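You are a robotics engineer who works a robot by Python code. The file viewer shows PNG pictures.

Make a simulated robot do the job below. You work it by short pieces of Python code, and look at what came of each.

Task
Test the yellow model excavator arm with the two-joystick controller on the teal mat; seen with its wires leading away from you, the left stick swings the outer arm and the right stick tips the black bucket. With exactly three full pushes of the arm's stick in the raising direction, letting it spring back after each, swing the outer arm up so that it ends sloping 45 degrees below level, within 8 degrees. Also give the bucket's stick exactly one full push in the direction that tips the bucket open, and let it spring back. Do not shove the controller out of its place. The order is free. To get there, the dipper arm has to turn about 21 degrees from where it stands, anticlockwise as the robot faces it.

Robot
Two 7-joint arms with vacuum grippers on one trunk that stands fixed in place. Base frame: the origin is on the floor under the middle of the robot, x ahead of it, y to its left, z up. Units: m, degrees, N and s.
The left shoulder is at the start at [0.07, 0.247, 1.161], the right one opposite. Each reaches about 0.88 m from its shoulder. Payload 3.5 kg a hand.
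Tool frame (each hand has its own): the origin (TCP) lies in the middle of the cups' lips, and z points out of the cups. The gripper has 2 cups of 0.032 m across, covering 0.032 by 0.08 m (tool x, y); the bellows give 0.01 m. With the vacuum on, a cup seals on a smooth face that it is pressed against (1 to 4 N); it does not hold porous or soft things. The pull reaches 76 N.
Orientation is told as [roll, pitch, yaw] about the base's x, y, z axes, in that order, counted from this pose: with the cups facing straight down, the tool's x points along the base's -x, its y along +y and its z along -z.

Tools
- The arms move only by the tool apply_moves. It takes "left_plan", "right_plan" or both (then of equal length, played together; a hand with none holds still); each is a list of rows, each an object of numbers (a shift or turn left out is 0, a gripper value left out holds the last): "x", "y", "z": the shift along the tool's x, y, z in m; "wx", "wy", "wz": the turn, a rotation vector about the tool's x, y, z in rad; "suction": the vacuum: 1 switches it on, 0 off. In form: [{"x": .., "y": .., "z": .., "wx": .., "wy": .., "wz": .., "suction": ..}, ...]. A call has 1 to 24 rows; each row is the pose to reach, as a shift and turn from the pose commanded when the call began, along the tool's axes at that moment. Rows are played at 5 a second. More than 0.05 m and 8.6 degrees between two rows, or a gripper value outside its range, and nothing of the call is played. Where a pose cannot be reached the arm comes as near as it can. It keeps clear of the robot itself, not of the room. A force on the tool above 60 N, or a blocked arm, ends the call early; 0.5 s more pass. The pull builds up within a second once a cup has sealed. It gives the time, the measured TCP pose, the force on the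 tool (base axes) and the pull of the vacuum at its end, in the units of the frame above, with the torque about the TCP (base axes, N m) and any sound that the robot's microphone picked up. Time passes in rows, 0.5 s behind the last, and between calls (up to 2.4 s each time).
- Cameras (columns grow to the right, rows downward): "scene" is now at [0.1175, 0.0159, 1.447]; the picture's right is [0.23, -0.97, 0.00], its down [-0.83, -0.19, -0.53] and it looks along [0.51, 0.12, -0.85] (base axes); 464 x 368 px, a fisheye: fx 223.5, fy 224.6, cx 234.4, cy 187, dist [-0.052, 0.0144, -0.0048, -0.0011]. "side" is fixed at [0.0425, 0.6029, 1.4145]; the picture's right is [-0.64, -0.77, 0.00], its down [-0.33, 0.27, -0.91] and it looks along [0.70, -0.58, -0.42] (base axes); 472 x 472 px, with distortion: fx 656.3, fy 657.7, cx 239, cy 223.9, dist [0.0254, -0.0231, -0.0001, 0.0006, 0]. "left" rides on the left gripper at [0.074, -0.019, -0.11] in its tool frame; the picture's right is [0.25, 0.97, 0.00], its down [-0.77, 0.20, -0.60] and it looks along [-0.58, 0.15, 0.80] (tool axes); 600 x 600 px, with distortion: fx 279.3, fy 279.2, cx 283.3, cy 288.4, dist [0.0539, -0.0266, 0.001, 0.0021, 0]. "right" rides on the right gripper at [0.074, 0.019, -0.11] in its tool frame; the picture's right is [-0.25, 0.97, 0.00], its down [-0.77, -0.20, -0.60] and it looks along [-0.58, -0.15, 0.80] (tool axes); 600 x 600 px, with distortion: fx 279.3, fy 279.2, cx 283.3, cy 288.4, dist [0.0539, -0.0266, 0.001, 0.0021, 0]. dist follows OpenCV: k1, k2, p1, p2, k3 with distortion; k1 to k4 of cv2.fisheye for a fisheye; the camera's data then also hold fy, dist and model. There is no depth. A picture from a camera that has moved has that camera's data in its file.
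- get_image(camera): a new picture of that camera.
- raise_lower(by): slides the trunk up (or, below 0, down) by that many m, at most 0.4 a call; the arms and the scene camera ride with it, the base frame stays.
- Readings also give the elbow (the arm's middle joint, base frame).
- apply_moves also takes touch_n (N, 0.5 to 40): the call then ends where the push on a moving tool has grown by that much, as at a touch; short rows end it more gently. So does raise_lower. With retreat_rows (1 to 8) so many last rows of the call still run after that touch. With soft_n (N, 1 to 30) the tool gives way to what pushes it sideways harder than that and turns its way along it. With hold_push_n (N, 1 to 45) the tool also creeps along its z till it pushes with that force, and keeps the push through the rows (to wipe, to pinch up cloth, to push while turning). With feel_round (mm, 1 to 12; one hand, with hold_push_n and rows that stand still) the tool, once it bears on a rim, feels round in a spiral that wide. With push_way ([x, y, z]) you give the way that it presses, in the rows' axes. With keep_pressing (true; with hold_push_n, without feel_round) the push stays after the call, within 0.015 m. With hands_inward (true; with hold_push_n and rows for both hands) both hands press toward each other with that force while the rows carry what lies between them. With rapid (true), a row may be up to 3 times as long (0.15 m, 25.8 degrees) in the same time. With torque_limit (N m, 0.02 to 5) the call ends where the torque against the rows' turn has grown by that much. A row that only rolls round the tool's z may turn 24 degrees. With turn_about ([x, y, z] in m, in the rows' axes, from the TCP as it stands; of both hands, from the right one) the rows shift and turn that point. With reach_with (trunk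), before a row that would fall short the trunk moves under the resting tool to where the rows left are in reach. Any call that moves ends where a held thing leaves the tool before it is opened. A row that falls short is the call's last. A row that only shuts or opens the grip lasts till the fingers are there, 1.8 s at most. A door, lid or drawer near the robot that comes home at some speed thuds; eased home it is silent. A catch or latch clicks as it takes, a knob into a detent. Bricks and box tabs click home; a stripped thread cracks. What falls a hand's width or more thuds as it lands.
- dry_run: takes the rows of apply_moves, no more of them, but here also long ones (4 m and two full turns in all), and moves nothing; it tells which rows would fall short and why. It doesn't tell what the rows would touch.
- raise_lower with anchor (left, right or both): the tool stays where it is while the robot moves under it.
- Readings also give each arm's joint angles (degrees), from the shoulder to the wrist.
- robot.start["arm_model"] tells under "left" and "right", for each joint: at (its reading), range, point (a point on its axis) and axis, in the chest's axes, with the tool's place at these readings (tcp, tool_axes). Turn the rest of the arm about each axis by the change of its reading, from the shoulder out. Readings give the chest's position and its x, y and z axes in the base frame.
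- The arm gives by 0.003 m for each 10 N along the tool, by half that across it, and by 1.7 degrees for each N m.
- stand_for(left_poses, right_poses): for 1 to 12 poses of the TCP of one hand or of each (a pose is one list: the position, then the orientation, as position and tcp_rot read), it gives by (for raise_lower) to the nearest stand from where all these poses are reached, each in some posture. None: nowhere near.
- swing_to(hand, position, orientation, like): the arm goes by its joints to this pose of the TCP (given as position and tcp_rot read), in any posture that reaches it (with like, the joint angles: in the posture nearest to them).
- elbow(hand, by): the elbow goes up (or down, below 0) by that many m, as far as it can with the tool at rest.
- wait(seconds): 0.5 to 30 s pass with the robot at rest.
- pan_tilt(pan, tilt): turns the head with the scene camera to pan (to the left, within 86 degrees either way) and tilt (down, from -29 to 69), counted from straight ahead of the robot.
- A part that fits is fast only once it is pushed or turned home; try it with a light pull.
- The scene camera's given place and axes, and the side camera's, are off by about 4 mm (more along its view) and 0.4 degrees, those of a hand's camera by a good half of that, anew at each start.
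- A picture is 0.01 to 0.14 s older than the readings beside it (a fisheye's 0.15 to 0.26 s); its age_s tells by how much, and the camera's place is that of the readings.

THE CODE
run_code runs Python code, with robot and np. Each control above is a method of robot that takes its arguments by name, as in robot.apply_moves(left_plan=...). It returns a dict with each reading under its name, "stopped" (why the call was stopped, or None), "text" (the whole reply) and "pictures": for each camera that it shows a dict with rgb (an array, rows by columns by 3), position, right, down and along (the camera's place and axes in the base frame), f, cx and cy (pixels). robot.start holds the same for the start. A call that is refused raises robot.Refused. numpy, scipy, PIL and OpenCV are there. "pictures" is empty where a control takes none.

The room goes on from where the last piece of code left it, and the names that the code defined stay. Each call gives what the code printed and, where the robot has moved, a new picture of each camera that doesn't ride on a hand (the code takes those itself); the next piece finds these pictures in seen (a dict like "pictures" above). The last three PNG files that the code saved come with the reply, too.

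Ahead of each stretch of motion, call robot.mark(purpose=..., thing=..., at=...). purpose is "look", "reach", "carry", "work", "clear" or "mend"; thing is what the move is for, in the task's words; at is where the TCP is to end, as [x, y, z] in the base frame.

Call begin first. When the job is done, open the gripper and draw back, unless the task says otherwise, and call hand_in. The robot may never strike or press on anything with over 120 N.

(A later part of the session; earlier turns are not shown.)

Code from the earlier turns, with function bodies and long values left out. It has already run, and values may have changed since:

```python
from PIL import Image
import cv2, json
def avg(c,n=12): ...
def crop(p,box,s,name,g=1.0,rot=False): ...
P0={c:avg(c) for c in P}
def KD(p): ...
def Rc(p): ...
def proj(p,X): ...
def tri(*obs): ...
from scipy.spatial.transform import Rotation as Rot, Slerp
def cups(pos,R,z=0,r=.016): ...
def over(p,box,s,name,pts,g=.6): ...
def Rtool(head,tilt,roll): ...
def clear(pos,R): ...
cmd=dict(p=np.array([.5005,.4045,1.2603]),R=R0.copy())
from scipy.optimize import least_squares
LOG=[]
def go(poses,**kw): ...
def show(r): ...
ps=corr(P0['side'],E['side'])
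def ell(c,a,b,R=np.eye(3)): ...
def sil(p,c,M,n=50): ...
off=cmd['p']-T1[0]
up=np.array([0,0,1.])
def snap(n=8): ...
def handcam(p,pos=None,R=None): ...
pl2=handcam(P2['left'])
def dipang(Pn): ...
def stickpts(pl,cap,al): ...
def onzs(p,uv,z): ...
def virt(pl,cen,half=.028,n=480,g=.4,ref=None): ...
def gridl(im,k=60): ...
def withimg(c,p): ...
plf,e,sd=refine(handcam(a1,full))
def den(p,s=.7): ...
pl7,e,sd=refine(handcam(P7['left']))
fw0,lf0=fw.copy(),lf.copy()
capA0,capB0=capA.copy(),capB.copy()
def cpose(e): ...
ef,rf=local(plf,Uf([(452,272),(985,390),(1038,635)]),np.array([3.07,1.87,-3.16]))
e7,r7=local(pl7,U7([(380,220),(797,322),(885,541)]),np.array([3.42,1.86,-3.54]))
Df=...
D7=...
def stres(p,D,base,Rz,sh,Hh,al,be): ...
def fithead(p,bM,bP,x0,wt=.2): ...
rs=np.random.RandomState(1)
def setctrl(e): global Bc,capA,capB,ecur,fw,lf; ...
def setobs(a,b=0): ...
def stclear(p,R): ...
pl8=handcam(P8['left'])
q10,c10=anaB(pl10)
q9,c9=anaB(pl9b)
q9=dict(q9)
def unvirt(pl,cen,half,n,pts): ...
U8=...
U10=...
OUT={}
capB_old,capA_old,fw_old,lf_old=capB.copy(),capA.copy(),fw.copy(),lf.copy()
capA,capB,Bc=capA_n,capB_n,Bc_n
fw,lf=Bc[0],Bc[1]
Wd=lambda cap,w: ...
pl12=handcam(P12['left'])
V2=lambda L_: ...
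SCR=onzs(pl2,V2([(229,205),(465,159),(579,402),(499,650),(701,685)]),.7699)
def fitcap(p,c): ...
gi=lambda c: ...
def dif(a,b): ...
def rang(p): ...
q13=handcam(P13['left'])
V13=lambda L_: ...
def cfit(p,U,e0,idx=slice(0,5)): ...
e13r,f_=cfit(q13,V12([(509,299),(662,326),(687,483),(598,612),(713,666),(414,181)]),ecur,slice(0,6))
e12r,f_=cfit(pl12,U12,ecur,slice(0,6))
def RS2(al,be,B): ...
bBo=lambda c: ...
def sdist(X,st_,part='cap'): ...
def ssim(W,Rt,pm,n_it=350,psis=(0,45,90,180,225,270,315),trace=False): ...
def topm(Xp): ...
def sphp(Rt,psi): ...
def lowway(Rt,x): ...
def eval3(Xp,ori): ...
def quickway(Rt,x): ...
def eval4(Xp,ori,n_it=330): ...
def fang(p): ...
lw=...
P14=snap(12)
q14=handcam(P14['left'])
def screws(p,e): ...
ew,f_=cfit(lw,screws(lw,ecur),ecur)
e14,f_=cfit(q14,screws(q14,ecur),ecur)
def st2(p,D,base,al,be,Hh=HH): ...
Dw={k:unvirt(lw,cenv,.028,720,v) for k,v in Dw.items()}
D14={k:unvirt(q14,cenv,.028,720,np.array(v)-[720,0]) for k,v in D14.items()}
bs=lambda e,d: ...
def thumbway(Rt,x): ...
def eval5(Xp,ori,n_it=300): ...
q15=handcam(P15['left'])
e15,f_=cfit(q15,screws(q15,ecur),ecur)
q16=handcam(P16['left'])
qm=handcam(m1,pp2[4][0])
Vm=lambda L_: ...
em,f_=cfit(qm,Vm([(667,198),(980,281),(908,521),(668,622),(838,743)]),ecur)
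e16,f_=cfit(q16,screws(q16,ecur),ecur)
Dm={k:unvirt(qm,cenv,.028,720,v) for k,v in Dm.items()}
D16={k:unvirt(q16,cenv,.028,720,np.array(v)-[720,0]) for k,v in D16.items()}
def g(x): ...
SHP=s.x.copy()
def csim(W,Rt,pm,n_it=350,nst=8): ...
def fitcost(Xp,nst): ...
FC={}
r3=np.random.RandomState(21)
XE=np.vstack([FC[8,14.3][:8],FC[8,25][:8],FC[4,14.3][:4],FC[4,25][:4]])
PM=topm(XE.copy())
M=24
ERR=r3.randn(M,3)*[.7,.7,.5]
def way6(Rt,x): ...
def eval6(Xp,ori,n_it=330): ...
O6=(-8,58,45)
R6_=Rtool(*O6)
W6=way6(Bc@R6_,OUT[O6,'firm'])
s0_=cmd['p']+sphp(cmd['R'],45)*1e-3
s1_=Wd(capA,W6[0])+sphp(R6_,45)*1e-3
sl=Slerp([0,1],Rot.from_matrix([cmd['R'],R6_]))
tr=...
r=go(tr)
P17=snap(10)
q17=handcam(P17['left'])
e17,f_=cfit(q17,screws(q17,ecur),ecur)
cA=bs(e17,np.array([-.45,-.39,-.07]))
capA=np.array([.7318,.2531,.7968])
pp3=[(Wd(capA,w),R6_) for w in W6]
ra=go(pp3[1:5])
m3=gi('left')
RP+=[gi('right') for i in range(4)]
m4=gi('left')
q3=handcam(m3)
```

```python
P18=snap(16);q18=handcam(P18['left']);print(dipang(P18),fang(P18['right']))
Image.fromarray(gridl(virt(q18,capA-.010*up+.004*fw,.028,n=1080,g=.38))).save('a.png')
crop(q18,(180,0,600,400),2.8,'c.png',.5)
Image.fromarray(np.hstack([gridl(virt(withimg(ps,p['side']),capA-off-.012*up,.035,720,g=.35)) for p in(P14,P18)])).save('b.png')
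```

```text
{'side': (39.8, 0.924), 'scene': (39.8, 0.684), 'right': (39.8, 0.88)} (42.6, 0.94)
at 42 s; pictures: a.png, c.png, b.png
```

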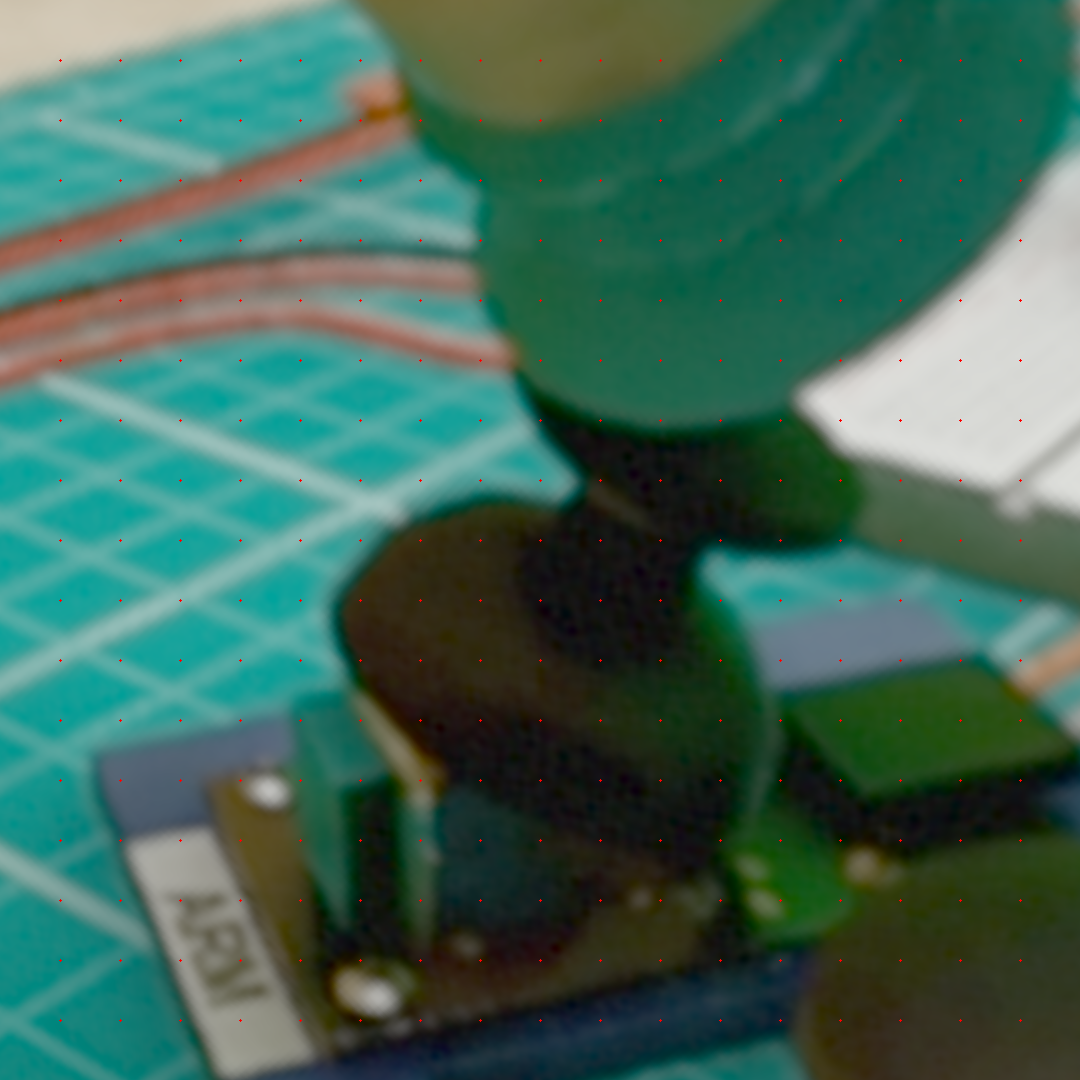

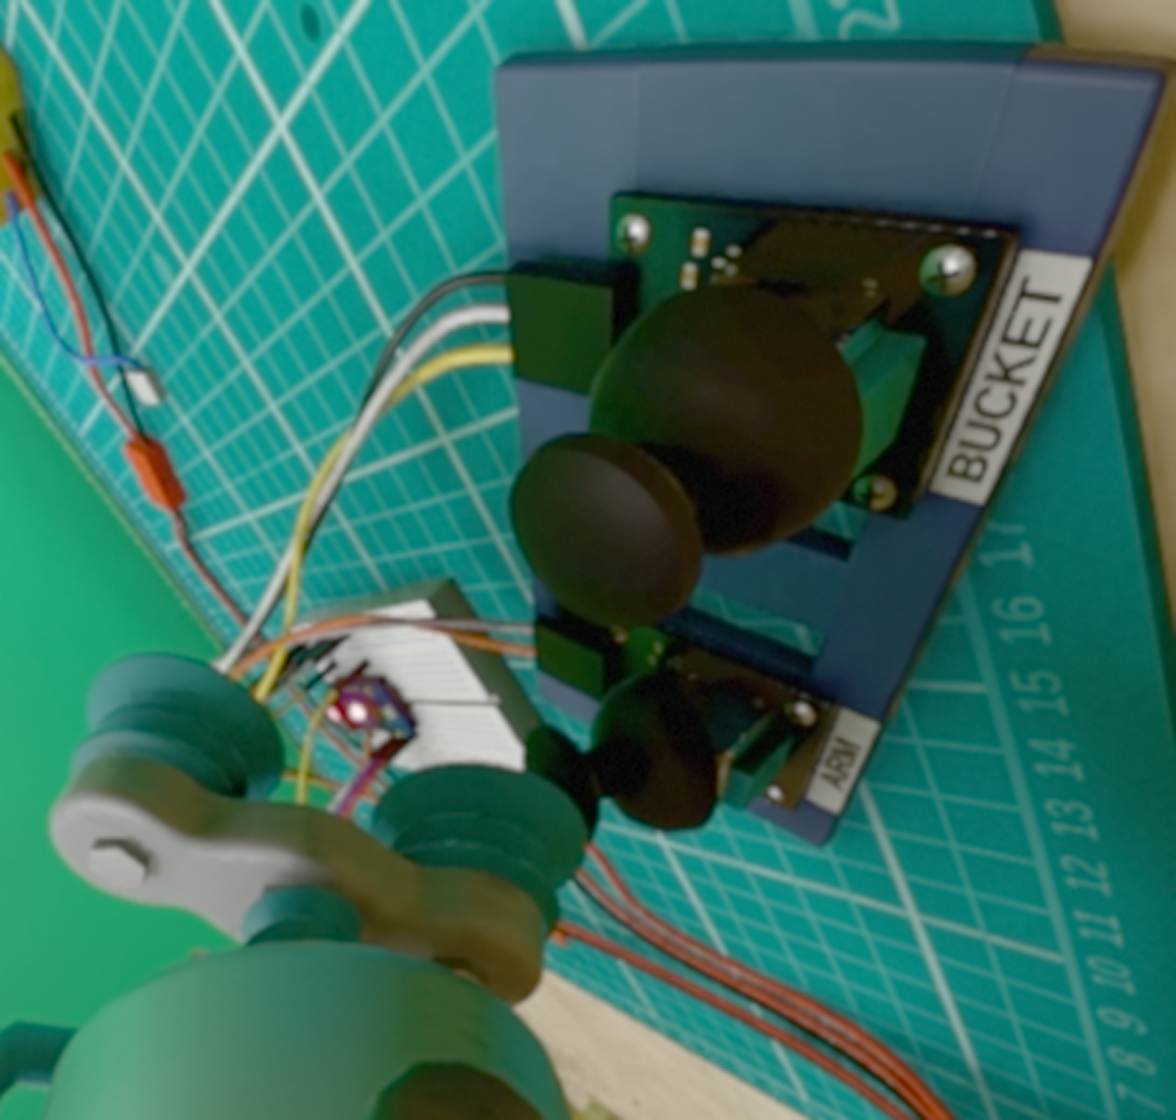

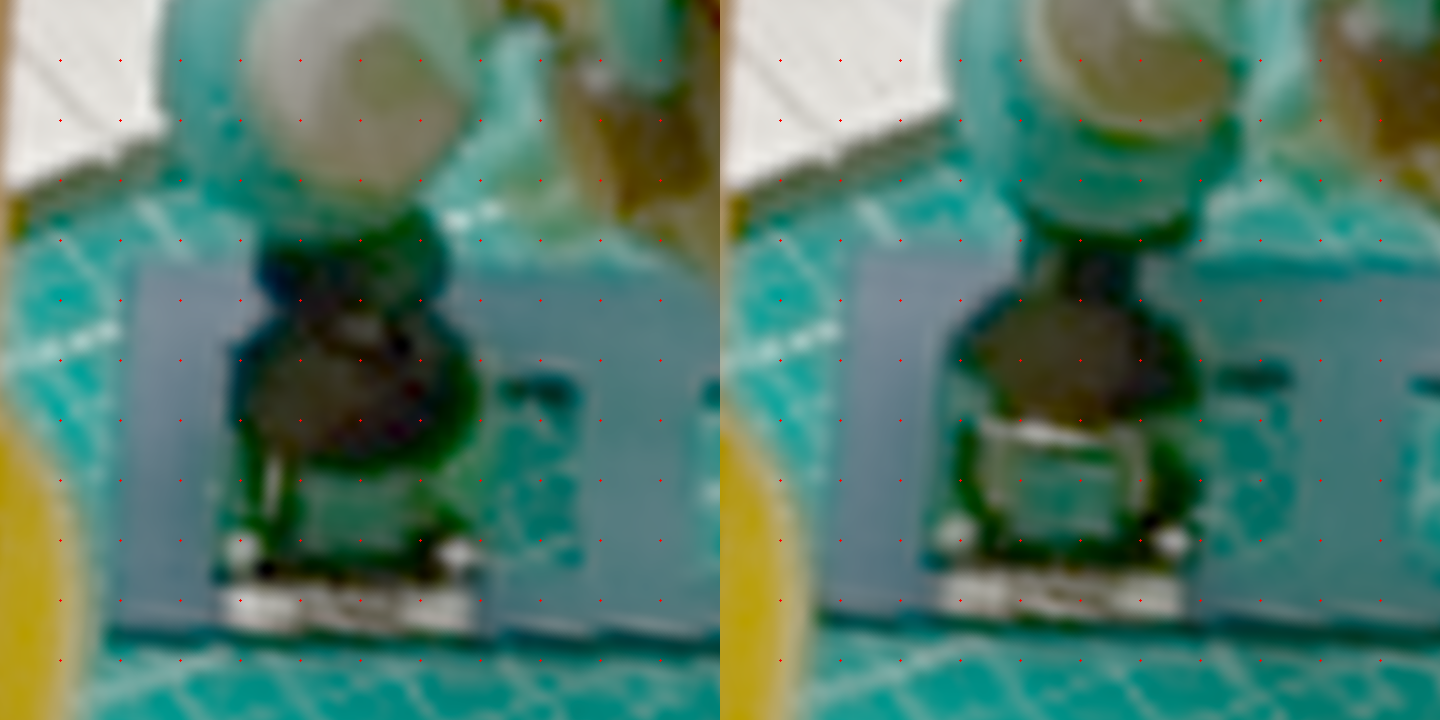

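```python
AL=onzs(pl2,V2([(765,806)]),.7699);SC6=np.vstack([SCR,AL])
def cfit6(p,U,idx):
    def T(x): return (cpose(x[:3])[0](SC6[idx])+up*x[3]*1e-3-capA)@Rot.from_rotvec(np.radians(x[4]*lf-x[5]*fw)).as_matrix().T+capA
    s=least_squares(lambda x:np.r_[(proj(p,T(x))-U).ravel(),x[4:]*1.],np.r_[ecur,0,0,0]);return s.x,s.fun.round(1)
e18,f_=cfit6(q18,Vm([(634,233),(948,270),(877,493),(803,712),(776,793)]),[0,1,2,4,5]);print(e18,f_)
e18,f_=cfit(q18,Vm([(634,233),(948,270),(877,493),(803,712)]),ecur,[0,1,2,4]);print(e18,f_)
cenv=capA-.010*up+.004*fw
D18=dict(cap=[(515,385),(535,428),(565,465),(740,549),(790,552),(838,541),(864,508),(858,475),(830,440),(800,412)],dome=[(335,615),(350,575),(380,540),(420,513),(480,498),(540,503),(343,665),(725,595),(760,650),(778,710),(772,775),(750,830)],neck=[(699,560)])
D18={k:unvirt(q18,cenv,.028,1080,v) for k,v in D18.items()}
for wH in(10,.05):
    s=least_squares(lambda x:np.r_[stres(q18,D18,bs(e18,SHP[:3])+x[3:]*1e-3,cpose(e18)[1],SHP[6:],x[2],x[0],x[1]),wH*(x[2]-21),x[3:]*.4],[25,-5,21,0,0,0]);print(s.x,np.std(s.fun),np.sqrt(np.diag(np.linalg.inv(s.jac.T@s.jac)))[:3]*np.std(s.fun))
def stickX(p,base,Rz,al,be,sh=SHP[6:],Hh=21):
    Rs=Rot.from_rotvec(Rz@lf0*np.radians(al)-Rz@fw0*np.radians(be)).as_matrix();pv=base-Hh*1e-3*up;ax=Rs@up
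    return np.vstack([sil(p,*ell(pv+ax*Hh*1e-3,sh[4]*1e-3,sh[5]*1e-3,Rs)),sil(p,*ell(pv+ax*(Hh-sh[2])*1e-3,sh[0]*1e-3,sh[1]*1e-3,Rs))])
b18=bs(e18,SHP[:3])+s.x[3:]*1e-3;p_=withimg(ps,P18['side']);c=proj(ps,capA-off)[0].astype(int)
over(p_,(c[0]-25,c[1]-18,c[0]+25,c[1]+36),18,'a.png',np.vstack([stickX(p_,b18-off,cpose(e18)[1],*s.x[:2]),cpose(e18[:3])[0](SC6)-off+e18[3]*1e-3*up]),.35)
print(fithead(q18,Vm([(117,866)])[0],Vm([(425,985)])[0],[-20,5,0,0,0,-4]))
```

```text
[ 8.01  1.63 -5.02 -2.1   0.07  0.42] [ 0.   0.  -0.2  0.1  1.  -0.1 -1.7 -0.7  0.9  0.8  0.1  0.4]
[ 7.76  1.54 -4.54 -1.8 ] [-0.   0.6 -0.3 -0.4  1.3 -0.2 -1.2  0. ]
[ 19.96 -12.36  21.    -0.    -1.15  -0.15] 0.23667564163272273 [0.49 0.57 0.02]
[ 19.88 -12.35  23.33  -0.46  -0.37   0.04] 0.2232672292476582 [0.46 0.53 1.33]
(array([-21.76,  21.17,  -3.17,  -1.13,  -2.28,  -3.82]), np.float64(4.602023216180445))
at 42 s; pictures: a.png
```

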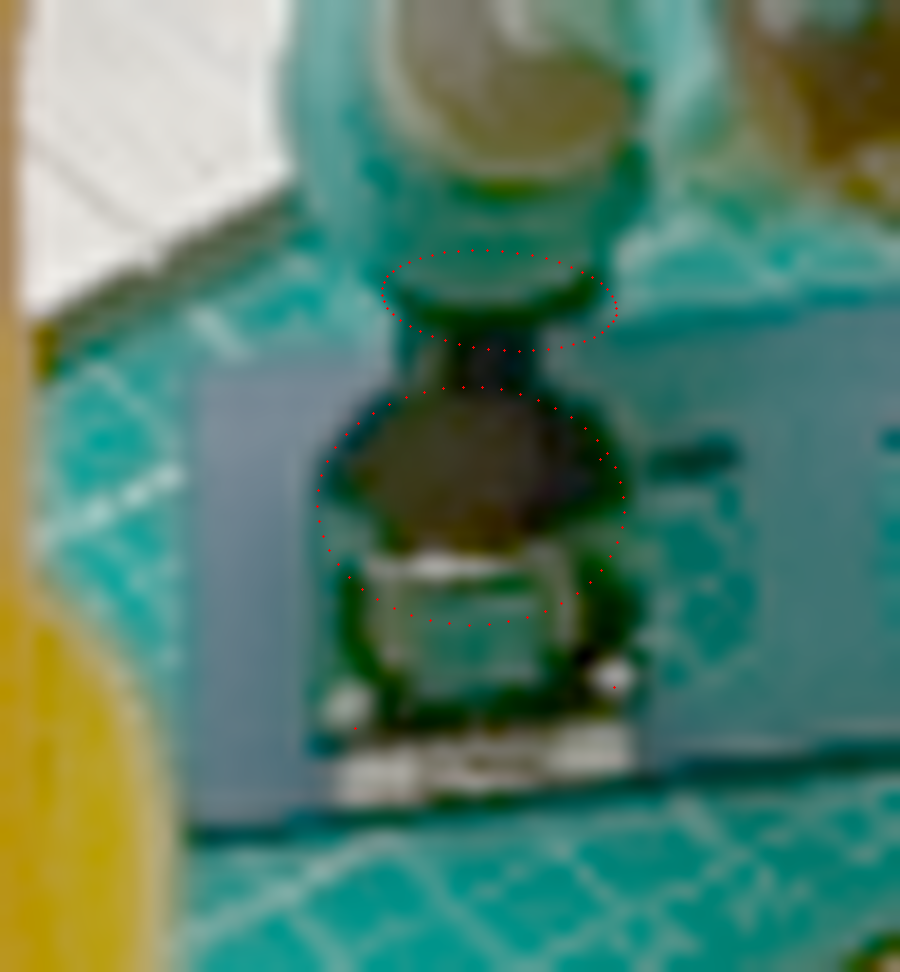

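```python
print(set(l.split(':')[0] for r_ in LOG for l in r_['text'].split('\n')))
e16b=e16
VIEWS=[(q15,e15),(q17,e17),(q14,e14),(q18,e18),(q13,e13r),(pl12,e12r)]
def baseB(e): return cpose(e[:3])[0](capB0)+e[3]*1e-3*up
Image.fromarray(np.hstack([gridl(virt(p,baseB(e)-.012*up,.022,n=880,g=.38),40) for p,e in VIEWS[:2]])).save('a.png')
for p,e in VIEWS:
    d=baseB(e)-.012*up-p['position'];print(np.linalg.norm(d),np.degrees(np.arcsin(-d[2]/np.linalg.norm(d))))
```

```text
{'right_tcp_rot', 'head pan, tilt', 'left_elbow', 'left_tcp_rot', 'right_torque', 'clock', 'right_pull', 'right_joint angles', 'right_position', 'chest axes', 'right_elbow', 'right_force', 'left_pull', "left joints allow a turn about the tool's z of", 'trunk travel left (down, up)', 'heard', 'left_force', 'chest position', 'left_position', 'left_torque', 'left_joint angles'}
0.1030897825114931 27.379057858733216
0.11258965565673239 37.04829623024238
0.10922374128686273 42.96085207997339
0.09161889450192322 42.596367584134526
0.12143935945613404 29.371852167020144
0.11611962525001779 30.238258052091552
at 42 s; pictures: a.png
```

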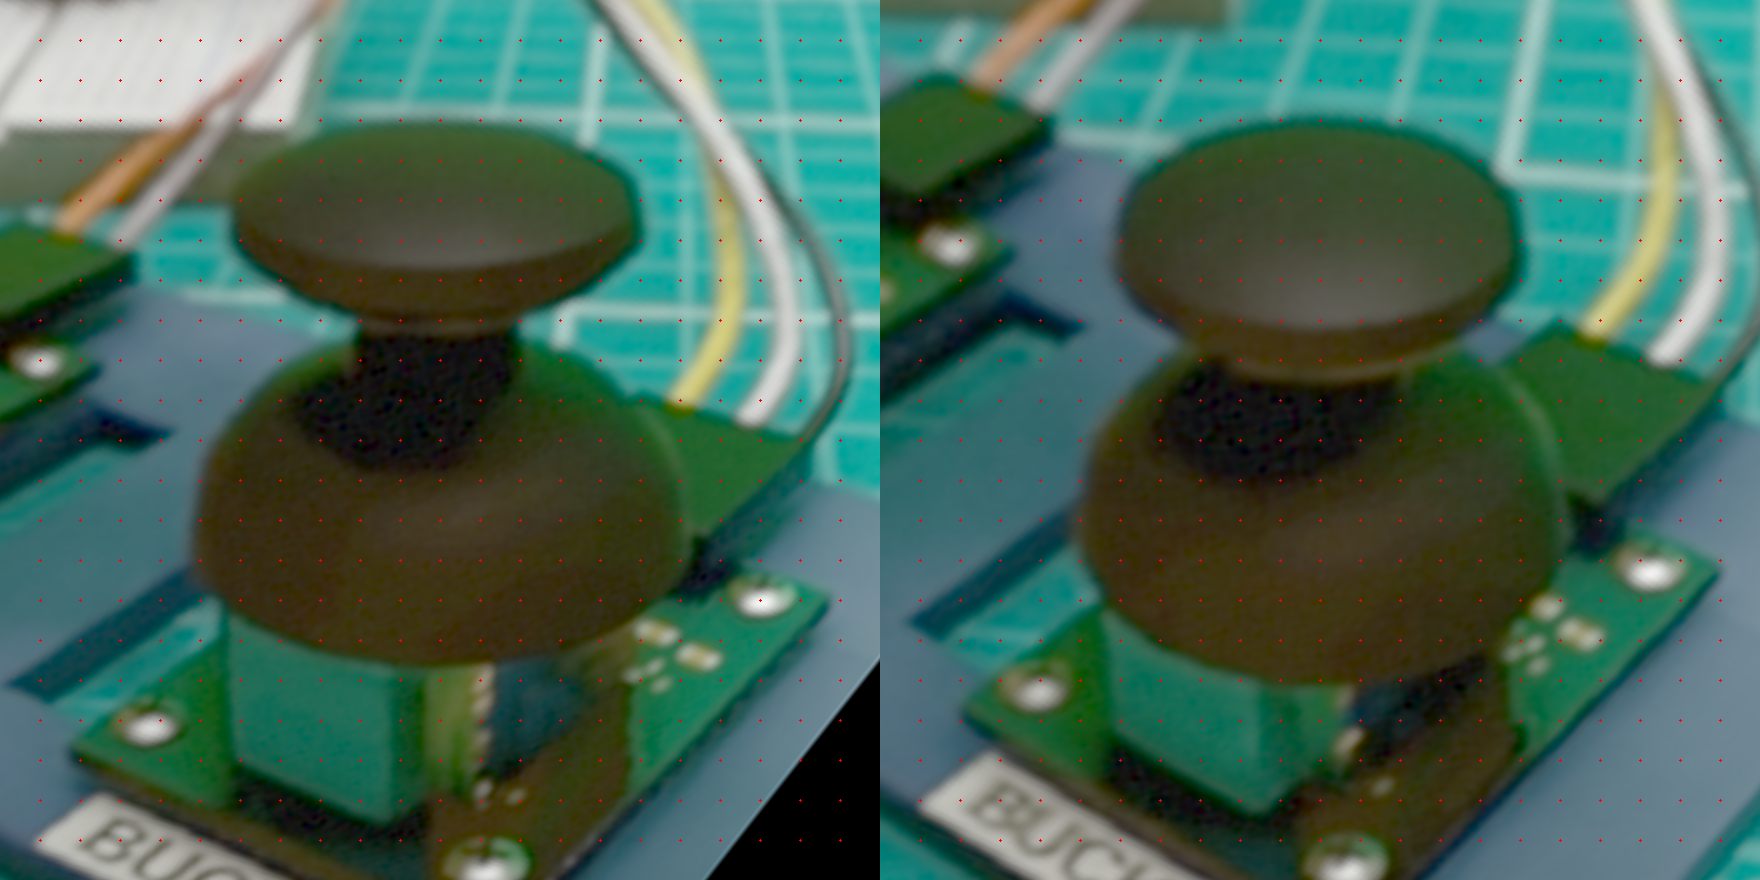

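```python
for i,r_ in enumerate(LOG): print(i,r_['clock'],r_.get('heard'),r_['left_force'])
```

```text
0 4.4 None [0.4, 0.1, 0.4]
1 6.3 None [0.6, -0.2, 0.5]
2 8.0 None [-0.7, 0.5, 0.1]
3 8.9 None [0.4, -0.2, 0.0]
4 9.8 None [-1.2, -0.1, -0.2]
5 11.5 None [0.2, 0.0, -0.5]
6 12.1 None [0.0, 0.2, 0.9]
7 13.0 None [0.5, 1.1, 0.6]
8 14.1 None [-0.2, 0.2, -0.3]
9 15.8 None [-0.7, 0.3, 0.4]
10 16.6 None [-0.6, -0.5, -0.9]
11 17.4 None [0.1, 0.6, 0.6]
12 18.7 None [-1.0, 0.3, 0.2]
13 21.4 None [-1.1, 0.8, 0.6]
14 22.7 None [0.5, 0.0, 0.9]
15 24.8 None [0.3, 0.1, -0.4]
16 26.2 thud [0.0, -0.6, 1.8]
17 28.0 None [1.0, -0.2, -0.1]
18 30.0 None [0.7, -0.2, 1.9]
19 33.9 None [0.2, 0.8, 0.1]
20 35.2 None [0.0, 0.0, 0.1]
21 36.5 thud [0.6, 0.2, 1.1]
22 38.0 None [0.5, -0.5, -0.7]
23 39.3 None [-0.1, -0.2, 0.0]
24 40.3 thud [-3.5, 1.3, 4.2]
at 42 s; pictures: none, as the robot has not moved
```

```python
from scipy.spatial import ConvexHull
TT=np.linspace(0,2*np.pi,72,endpoint=False)
def prof(sh):
    R1,h1,h2,R2,h3,rn,Rd,zd,hd,ex_,h0=sh
    t=np.radians([0,20,40,60,80])
    cap=[(R1*np.cos(a),h1*np.sin(a)**2) for a in t]+[(R1,-h2),(R2,-h3)]
    t=np.radians(np.arange(0,81,10));dome=[(Rd*np.cos(a)**ex_,-zd+h0+hd*np.sin(a)) for a in t]+[(Rd,-zd)]
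    return dict(cap=cap,dome=dome,neck=[(rn,-2),(rn,-14)])
def nrm(p,U):
    K,D=KD(p);return cv2.undistortPoints(np.array(U,float).reshape(-1,1,2),K,D).reshape(-1,2)
def partX(base,Rz,al,be,Hh,pr_):
    Rs=Rot.from_rotvec(Rz@lf0*np.radians(al)-Rz@fw0*np.radians(be)).as_matrix();pv=base-Hh*1e-3*up
    return pv+np.vstack([np.c_[r*np.cos(TT),r*np.sin(TT),0*TT+z+Hh] for r,z in pr_])@Rs.T*1e-3
def hres(p,D,base,Rz,al,be,Hh,sh):
    out=[];PR=prof(sh)
    for k,U in D.items():
        Xc=(partX(base,Rz,al,be,Hh,PR[k])-p['position'])@Rc(p);h=ConvexHull(Xc[:,:2]/Xc[:,2:]).equations
        out.append((nrm(p,U)@h[:,:2].T+h[:,2]).max(1)*Xc[:,2].mean()*1e3)
    return np.concatenate(out)
def outline(p,base,Rz,al,be,Hh,sh):
    o=[]
    for k,pr_ in prof(sh).items():
        X=partX(base,Rz,al,be,Hh,pr_);Xc=(X-p['position'])@Rc(p);o.append(X[ConvexHull(Xc[:,:2]/Xc[:,2:]).vertices])
    return o
UV=lambda p,cen,half,n,D,dx=0,dy=0:{k:unvirt(p,cen,half,n,np.array(v)-[dx,dy]) for k,v in D.items()}
E15=UV(q15,baseB(e15)-.012*up,.022,880,dict(cap=[(231,205),(245,175),(290,143),(360,124),(440,118),(520,127),(590,150),(630,180),(642,215),(636,245),(600,275),(550,312),(233,235),(262,272),(320,310)],neck=[(355,338),(520,338)],dome=[(325,345),(280,372),(235,415),(205,468),(193,530),(195,575),(225,612),(300,650),(370,663),(440,666),(520,660),(600,638),(660,605),(692,550),(686,495),(660,430),(600,372),(555,347)]))
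E17=UV(q17,baseB(e17)-.012*up,.022,880,dict(cap=[(1114,245),(1125,200),(1170,155),(1240,125),(1320,116),(1400,125),(1470,155),(1512,200),(1524,245),(1510,290),(1460,340),(1125,290),(1175,340)],dome=[(1165,365),(1125,410),(1092,465),(1076,530),(1088,590),(1140,635),(1220,672),(1310,685),(1490,645),(1540,595),(1572,520),(1560,455),(1520,392),(1480,358)]),880)
sh0=np.array([10,2.2,1.5,6,4.5,4,12.4,17.5,7.5,1,1.])
def f(x): return np.r_[hres(q15,E15,baseB(e15)+x[11:14]*1e-3,cpose(e15)[1],0,0,21,x[:11]),hres(q17,E17,baseB(e17)+x[14:17]*1e-3,cpose(e17)[1],0,0,21,x[:11]),.15*x[11:],.3*(x[11:14]-x[14:17]),.05*(x[:11]-sh0)]
s=least_squares(f,np.r_[sh0,np.zeros(6)],diff_step=1e-3,x_scale=1);SH2=s.x[:11];print(s.x,np.std(s.fun))
def fit2(pT,DT,bT,RzT,pR,DR,bR,RzR,Hh=None,a0=(15,0),wloc=1.,extra=None):
    def f(x):
        Hx=x[8] if Hh is None else Hh
        r=np.r_[hres(pT,DT,bT+(x[2:5]+x[5:8])*1e-3,RzT,x[0],x[1],Hx,SH2)-x[9],hres(pR,DR,bR+x[2:5]*1e-3,RzR,0,0,Hx,SH2)-x[9],.15*x[2:5],wloc*x[5:8],.05*(x[8]-21),x[9]]
        return r
    s=least_squares(lambda y:f(y-10),np.r_[a0,np.zeros(6),21,0]+10,diff_step=1e-3);return s.x-10,np.std(s.fun),np.sqrt(np.diag(np.linalg.pinv(s.jac.T@s.jac)))[[0,1,8]]*np.std(s.fun)
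z3=np.zeros(3);RzB=Rot.from_euler('z',-3.55,degrees=True).as_matrix()
cB=lambda c:capB_old+(c[0]*fw_old+c[1]*lf_old)*1e-3-.012*up
B8=UV(pl8,cB(z3),.022,660,dict(cap=[(340,102),(390,103),(440,120),(472,150),(482,185),(468,215),(435,243),(245,235)]));B8['dome']=U8
B9=UV(q9,cB(c9),.022,660,dict(cap=[(455,778),(490,795),(517,820),(526,845),(515,868),(480,885),(440,895)],neck=[(421,915)],dome=[(430,935),(470,960),(505,1000),(527,1050),(528,1100),(500,1122),(440,1145),(380,1147),(330,1143),(255,1120),(185,1085),(165,1050)]),0,660)
B10=UV(q10,cB(c10),.022,660,dict(cap=[(485,133),(515,155),(530,180),(522,205),(490,224),(455,230)],neck=[(426,260)]));B10['dome']=U10
for wl in(3,.5):
  print('wloc',wl)
  for Hh in(None,):
    print('push3',*fit2(q18,D18,bs(e18,z3),cpose(e18)[1],q16,D16,bs(e16,z3),cpose(e16)[1],Hh,(20,-10),wl))
    print('push2',*fit2(qm,Dm,bs(em,z3),cpose(em)[1],q16,D16,bs(e16,z3),cpose(e16)[1],Hh,wloc=wl))
    print('lower',*fit2(lw,Dw,bs(ew,z3),cpose(ew)[1],q14,D14,bs(e14,z3),cpose(e14)[1],Hh,(-10,0),wl))
    print('slide',*fit2(plf,Df,cpose(ef)[0](capA0),cpose(ef)[1],pl7,D7,cpose(e7)[0](capA0),cpose(e7)[1],Hh,wloc=wl))
    print('B9',*fit2(q9,B9,bBo(c9),RzB,pl8,B8,bBo(z3),RzB,Hh,wloc=wl))
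    print('B10',*fit2(q10,B10,bBo(c10),RzB,pl8,B8,bBo(z3),RzB,Hh,wloc=wl))
```

```text
[ 9.52  2.83  1.79  6.14  4.64  3.99 12.66 17.85 10.33  1.15 -0.23 -0.78 -0.02  1.39  0.3  -0.06  0.75] 0.1583994476214444
wloc 3
push3 [ 21.13 -10.79  -1.87  -0.94   1.87  -0.01  -0.01   0.01  24.92  -0.35] 0.20153268936715243 [0.5  0.63 0.37]
push2 [17.88 -2.12 -1.13 -0.56  1.49 -0.04 -0.02 -0.17 22.61 -0.4 ] 0.2898066136155361 [1.27 2.06 0.89]
lower [-10.51   2.06   0.45   0.22   0.46   0.02   0.03   0.05  22.5   -0.1 ] 0.19671094253912097 [0.36 0.52 0.71]
slide [10.95 -1.46 -2.7  -1.57  1.71  0.01  0.    0.05 23.5  -0.49] 0.2089756161121155 [0.46 0.5  0.86]
B9 [10.57  2.56 -0.26 -0.25  1.28 -0.01 -0.05 -0.04 22.06 -0.25] 0.20870450306236535 [0.61 0.5  1.14]
B10 [12.63  3.95  0.41  0.07  0.86 -0.01 -0.04 -0.03 21.24 -0.19] 0.20361342611155359 [0.58 0.55 0.99]
wloc 0.5
push3 [ 21.14 -10.77  -1.78  -0.9    1.84  -0.29  -0.35   0.18  24.63  -0.35] 0.19779145219400157 [0.54 0.74 1.  ]
push2 [22.27  5.39 -0.97 -0.49  1.54 -0.23 -0.48 -0.51 21.19 -0.32] 0.2488211278101013 [1.13 2.2  1.67]
lower [-10.88   1.34   0.38   0.16   0.46   0.12   0.27   0.11  21.86  -0.13] 0.19006347019545852 [0.4  0.63 1.86]
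slide [10.79 -1.91 -2.8  -1.63  1.7   0.03 -0.14  0.23 22.69 -0.52] 0.2036573287739288 [0.47 0.65 2.08]
B9 [10.9   4.17  0.02 -0.07  1.14 -0.13 -0.6  -0.05 20.06 -0.22] 0.19325775528726 [0.59 0.78 2.32]
B10 [12.95  5.34  0.56  0.18  0.8  -0.09 -0.45 -0.08 20.04 -0.16] 0.19327045213811228 [0.58 0.84 2.08]
at 42 s; pictures: none, as the robot has not moved
```

```python
mid1=pp3[4][0]*.6+pp3[3][0]*.4
s45=sphp(Bc@R6_,45);above=Wd(capA,np.array([-3,1.5,10])-s45)
robot.mark(purpose='clear',thing="the arm's stick: let it spring back",at=[float(v) for v in above])
ra=go([(mid1,R6_),(mid1,R6_)]);show(ra);qa=handcam(avg('left',10));sa=avg('side',8)
rb=go([(pp3[3][0],R6_),(pp3[2][0],R6_),(Wd(capA,np.array([-4,-2,4.5])-s45),R6_),(Wd(capA,np.array([-5,0,8])-s45),R6_),(above,R6_)]);show(rb);print(ra.get('heard'),rb.get('heard'))
P19=snap(10);q19=handcam(P19['left']);print(fang(P19['right']))
e19,f_=cfit(q19,screws(q19,(np.array(ecur)+e18[:3])/2),ecur);print(e19,f_)
Image.fromarray(np.hstack([gridl(virt(p,capA-.010*up+.004*fw,.028,n=900,g=.38)) for p in(qa,q19)])).save('a.png')
crop(qa,(180,0,600,400),2.8,'c.png',.5)
over(q19,(180,0,600,400),2.8,'b.png',cpose(e19[:3])[0](SCR)+e19[3]*1e-3*up,.5)
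```

```text
{'stopped': None, 'clock': 42.5, 'left_position': [0.7618, 0.2244, 0.8217], 'left_tcp_rot': [-48.1, -36.9, 54.1], 'left_force': [-1.4, -0.2, 4.1], 'left_torque': [0.1, 0.2, 0.06], 'chest position': [-0.0006, -0.001, 1.1593]} cmd [0.76 0.23 0.82] [-48.53 -36.85  54.08]
{'stopped': None, 'clock': 43.8, 'left_position': [0.7464, 0.2365, 0.8315], 'left_tcp_rot': [-48.6, -36.9, 54.0], 'left_force': [0.8, -0.2, -0.7], 'left_torque': [-0.02, 0.0, -0.05], 'chest position': [0.0001, -0.0004, 1.1592]} cmd [0.75 0.24 0.83] [-48.53 -36.85  54.08]
None None
(42.0, 0.94)
[ 6.41  1.01 -4.94  0.37] [-0.2 -0.2 -0.3  0.2  0.9 -0.1  0.4  0.3 -0.7 -0.2]
at 44 s; pictures: scene, side, a.png, c.png, b.png
```

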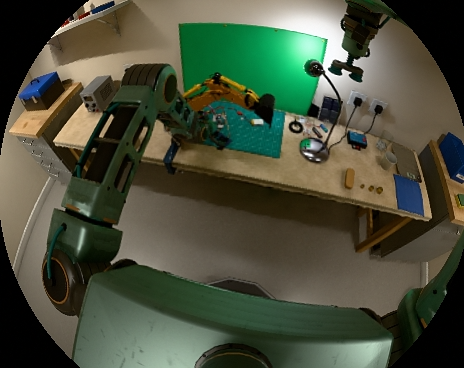

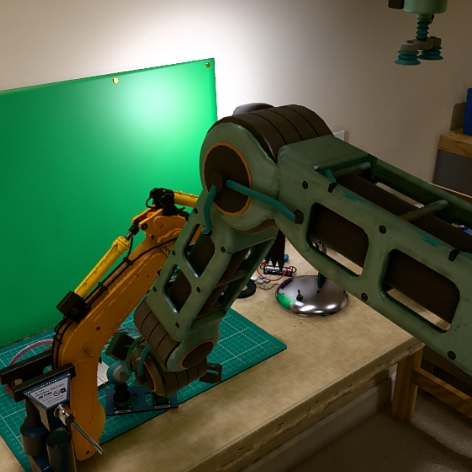

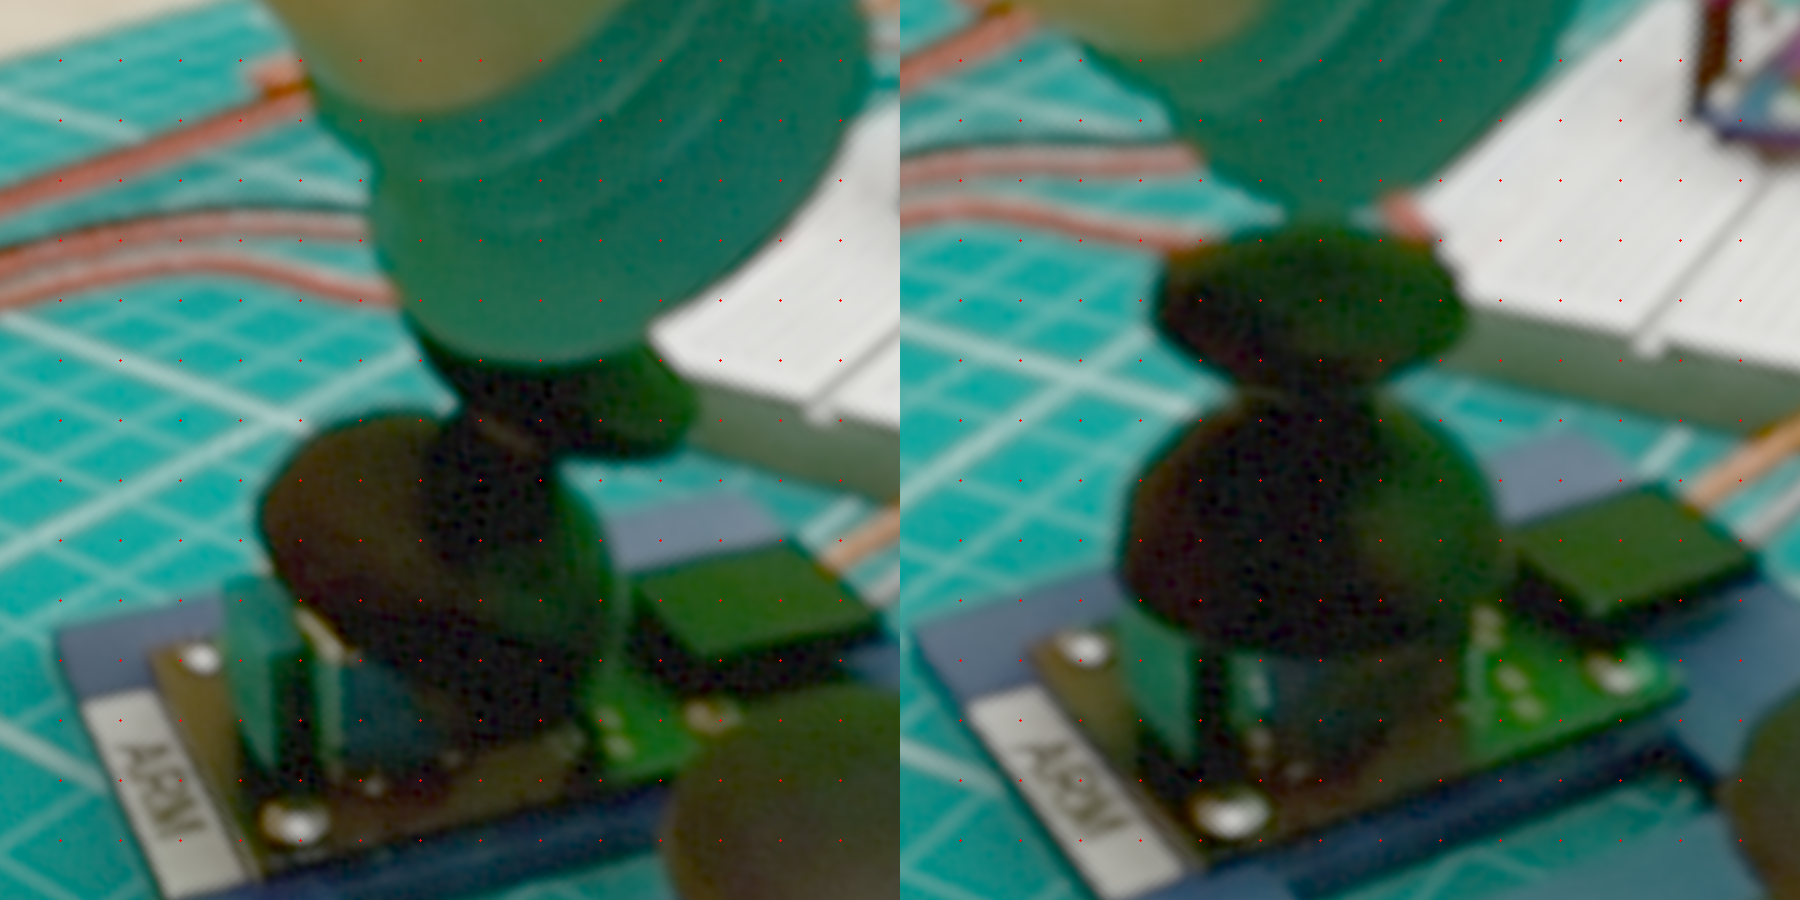

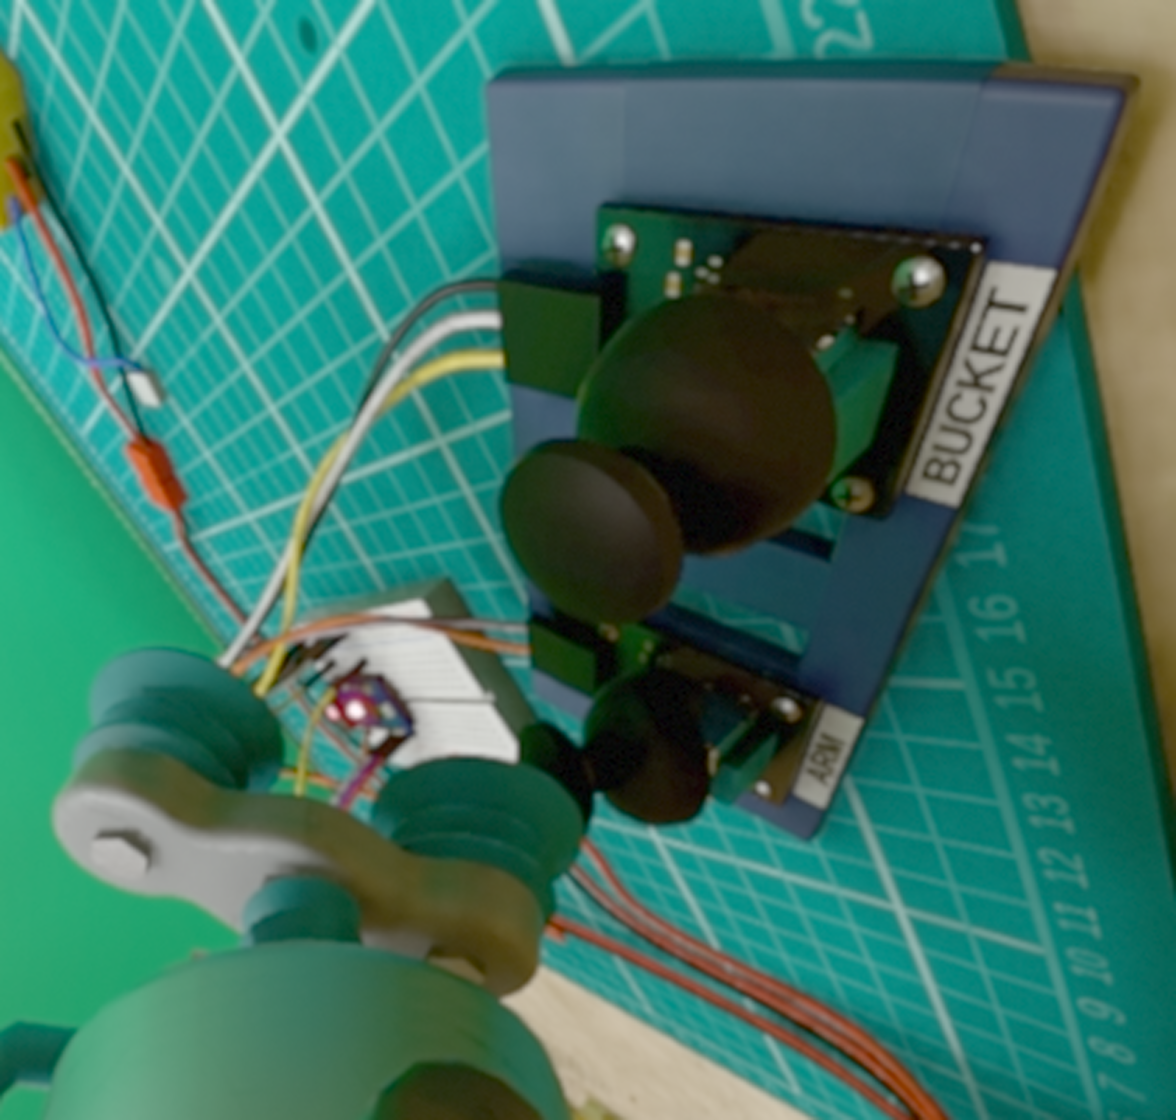

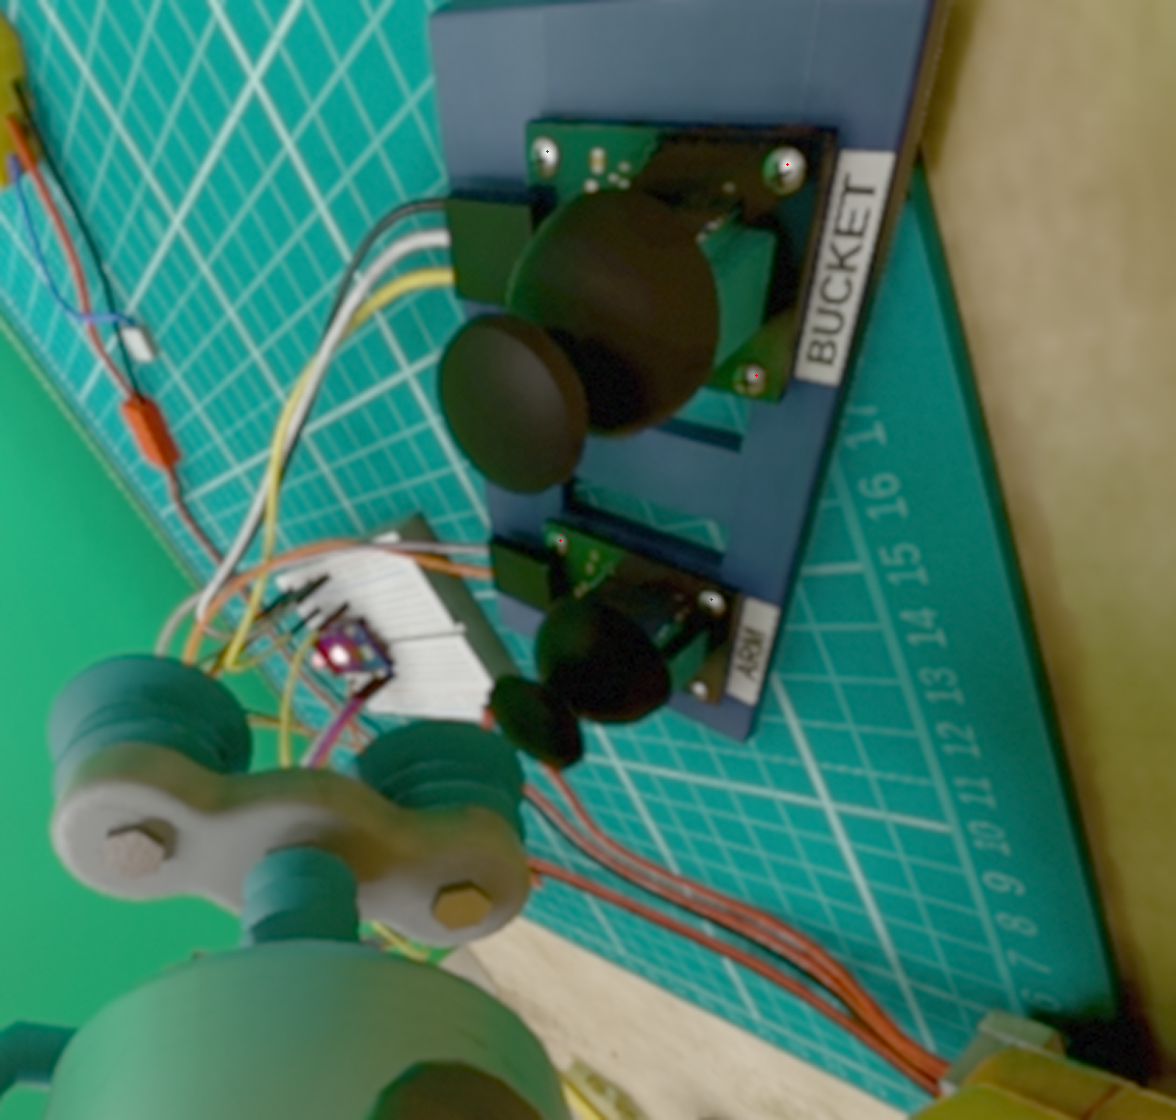

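```python
import inspect
np.set_printoptions(precision=4,suppress=True)
from PIL import Image
setctrl(e19[:3]); capA=bs(e19,np.array([-.45,-.39,-.07]))
print(capA,capB,fw,lf)
q=handcam(avg('left',8))
print(cfit(q,screws(q,ecur),ecur))
print('capA',fitcap(q,capA)); 
try: print('capB',fitcap(q,capB))
except Exception as ex: print(ex)
S=snap(6); print(dipang(S), fang(S['right']))
s45=sphp(Bc@R6_,45)
print('rim now',Bc@(cmd['p']-capA)*1e3+s45)
Image.fromarray(q['rgb'].astype(np.uint8)).resize((900,900)).save('l.png')
Image.fromarray(S['right']['rgb'].astype(np.uint8)).resize((900,900)).save('r.png')
Image.fromarray(S['side']['rgb'].astype(np.uint8)).resize((944,944)).save('s.png')
```

```text
[0.7337 0.253  0.7969] [0.7048 0.204  0.7972] [ 0.8723 -0.489   0.    ] [0.489  0.8723 0.    ]
(array([ 6.4051,  1.0057, -4.9404,  0.3753]), array([-0.2, -0.2, -0.3,  0.2,  0.9, -0.1,  0.4,  0.3, -0.7, -0.2]))
capA (73, array([-0.5425, -0.2658,  0.6442]), np.float64(0.29682452329287323))
capB (52, array([ 0.1969, -0.2834,  1.17  ]), np.float64(0.20321141252564515))
{'side': (39.8, 0.924), 'scene': (39.8, 0.629), 'right': (39.8, 0.905)} (42.0, 0.94)
rim now [-4.7025  0.6017  9.9199]
at 44 s; pictures: l.png, r.png, s.png
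```

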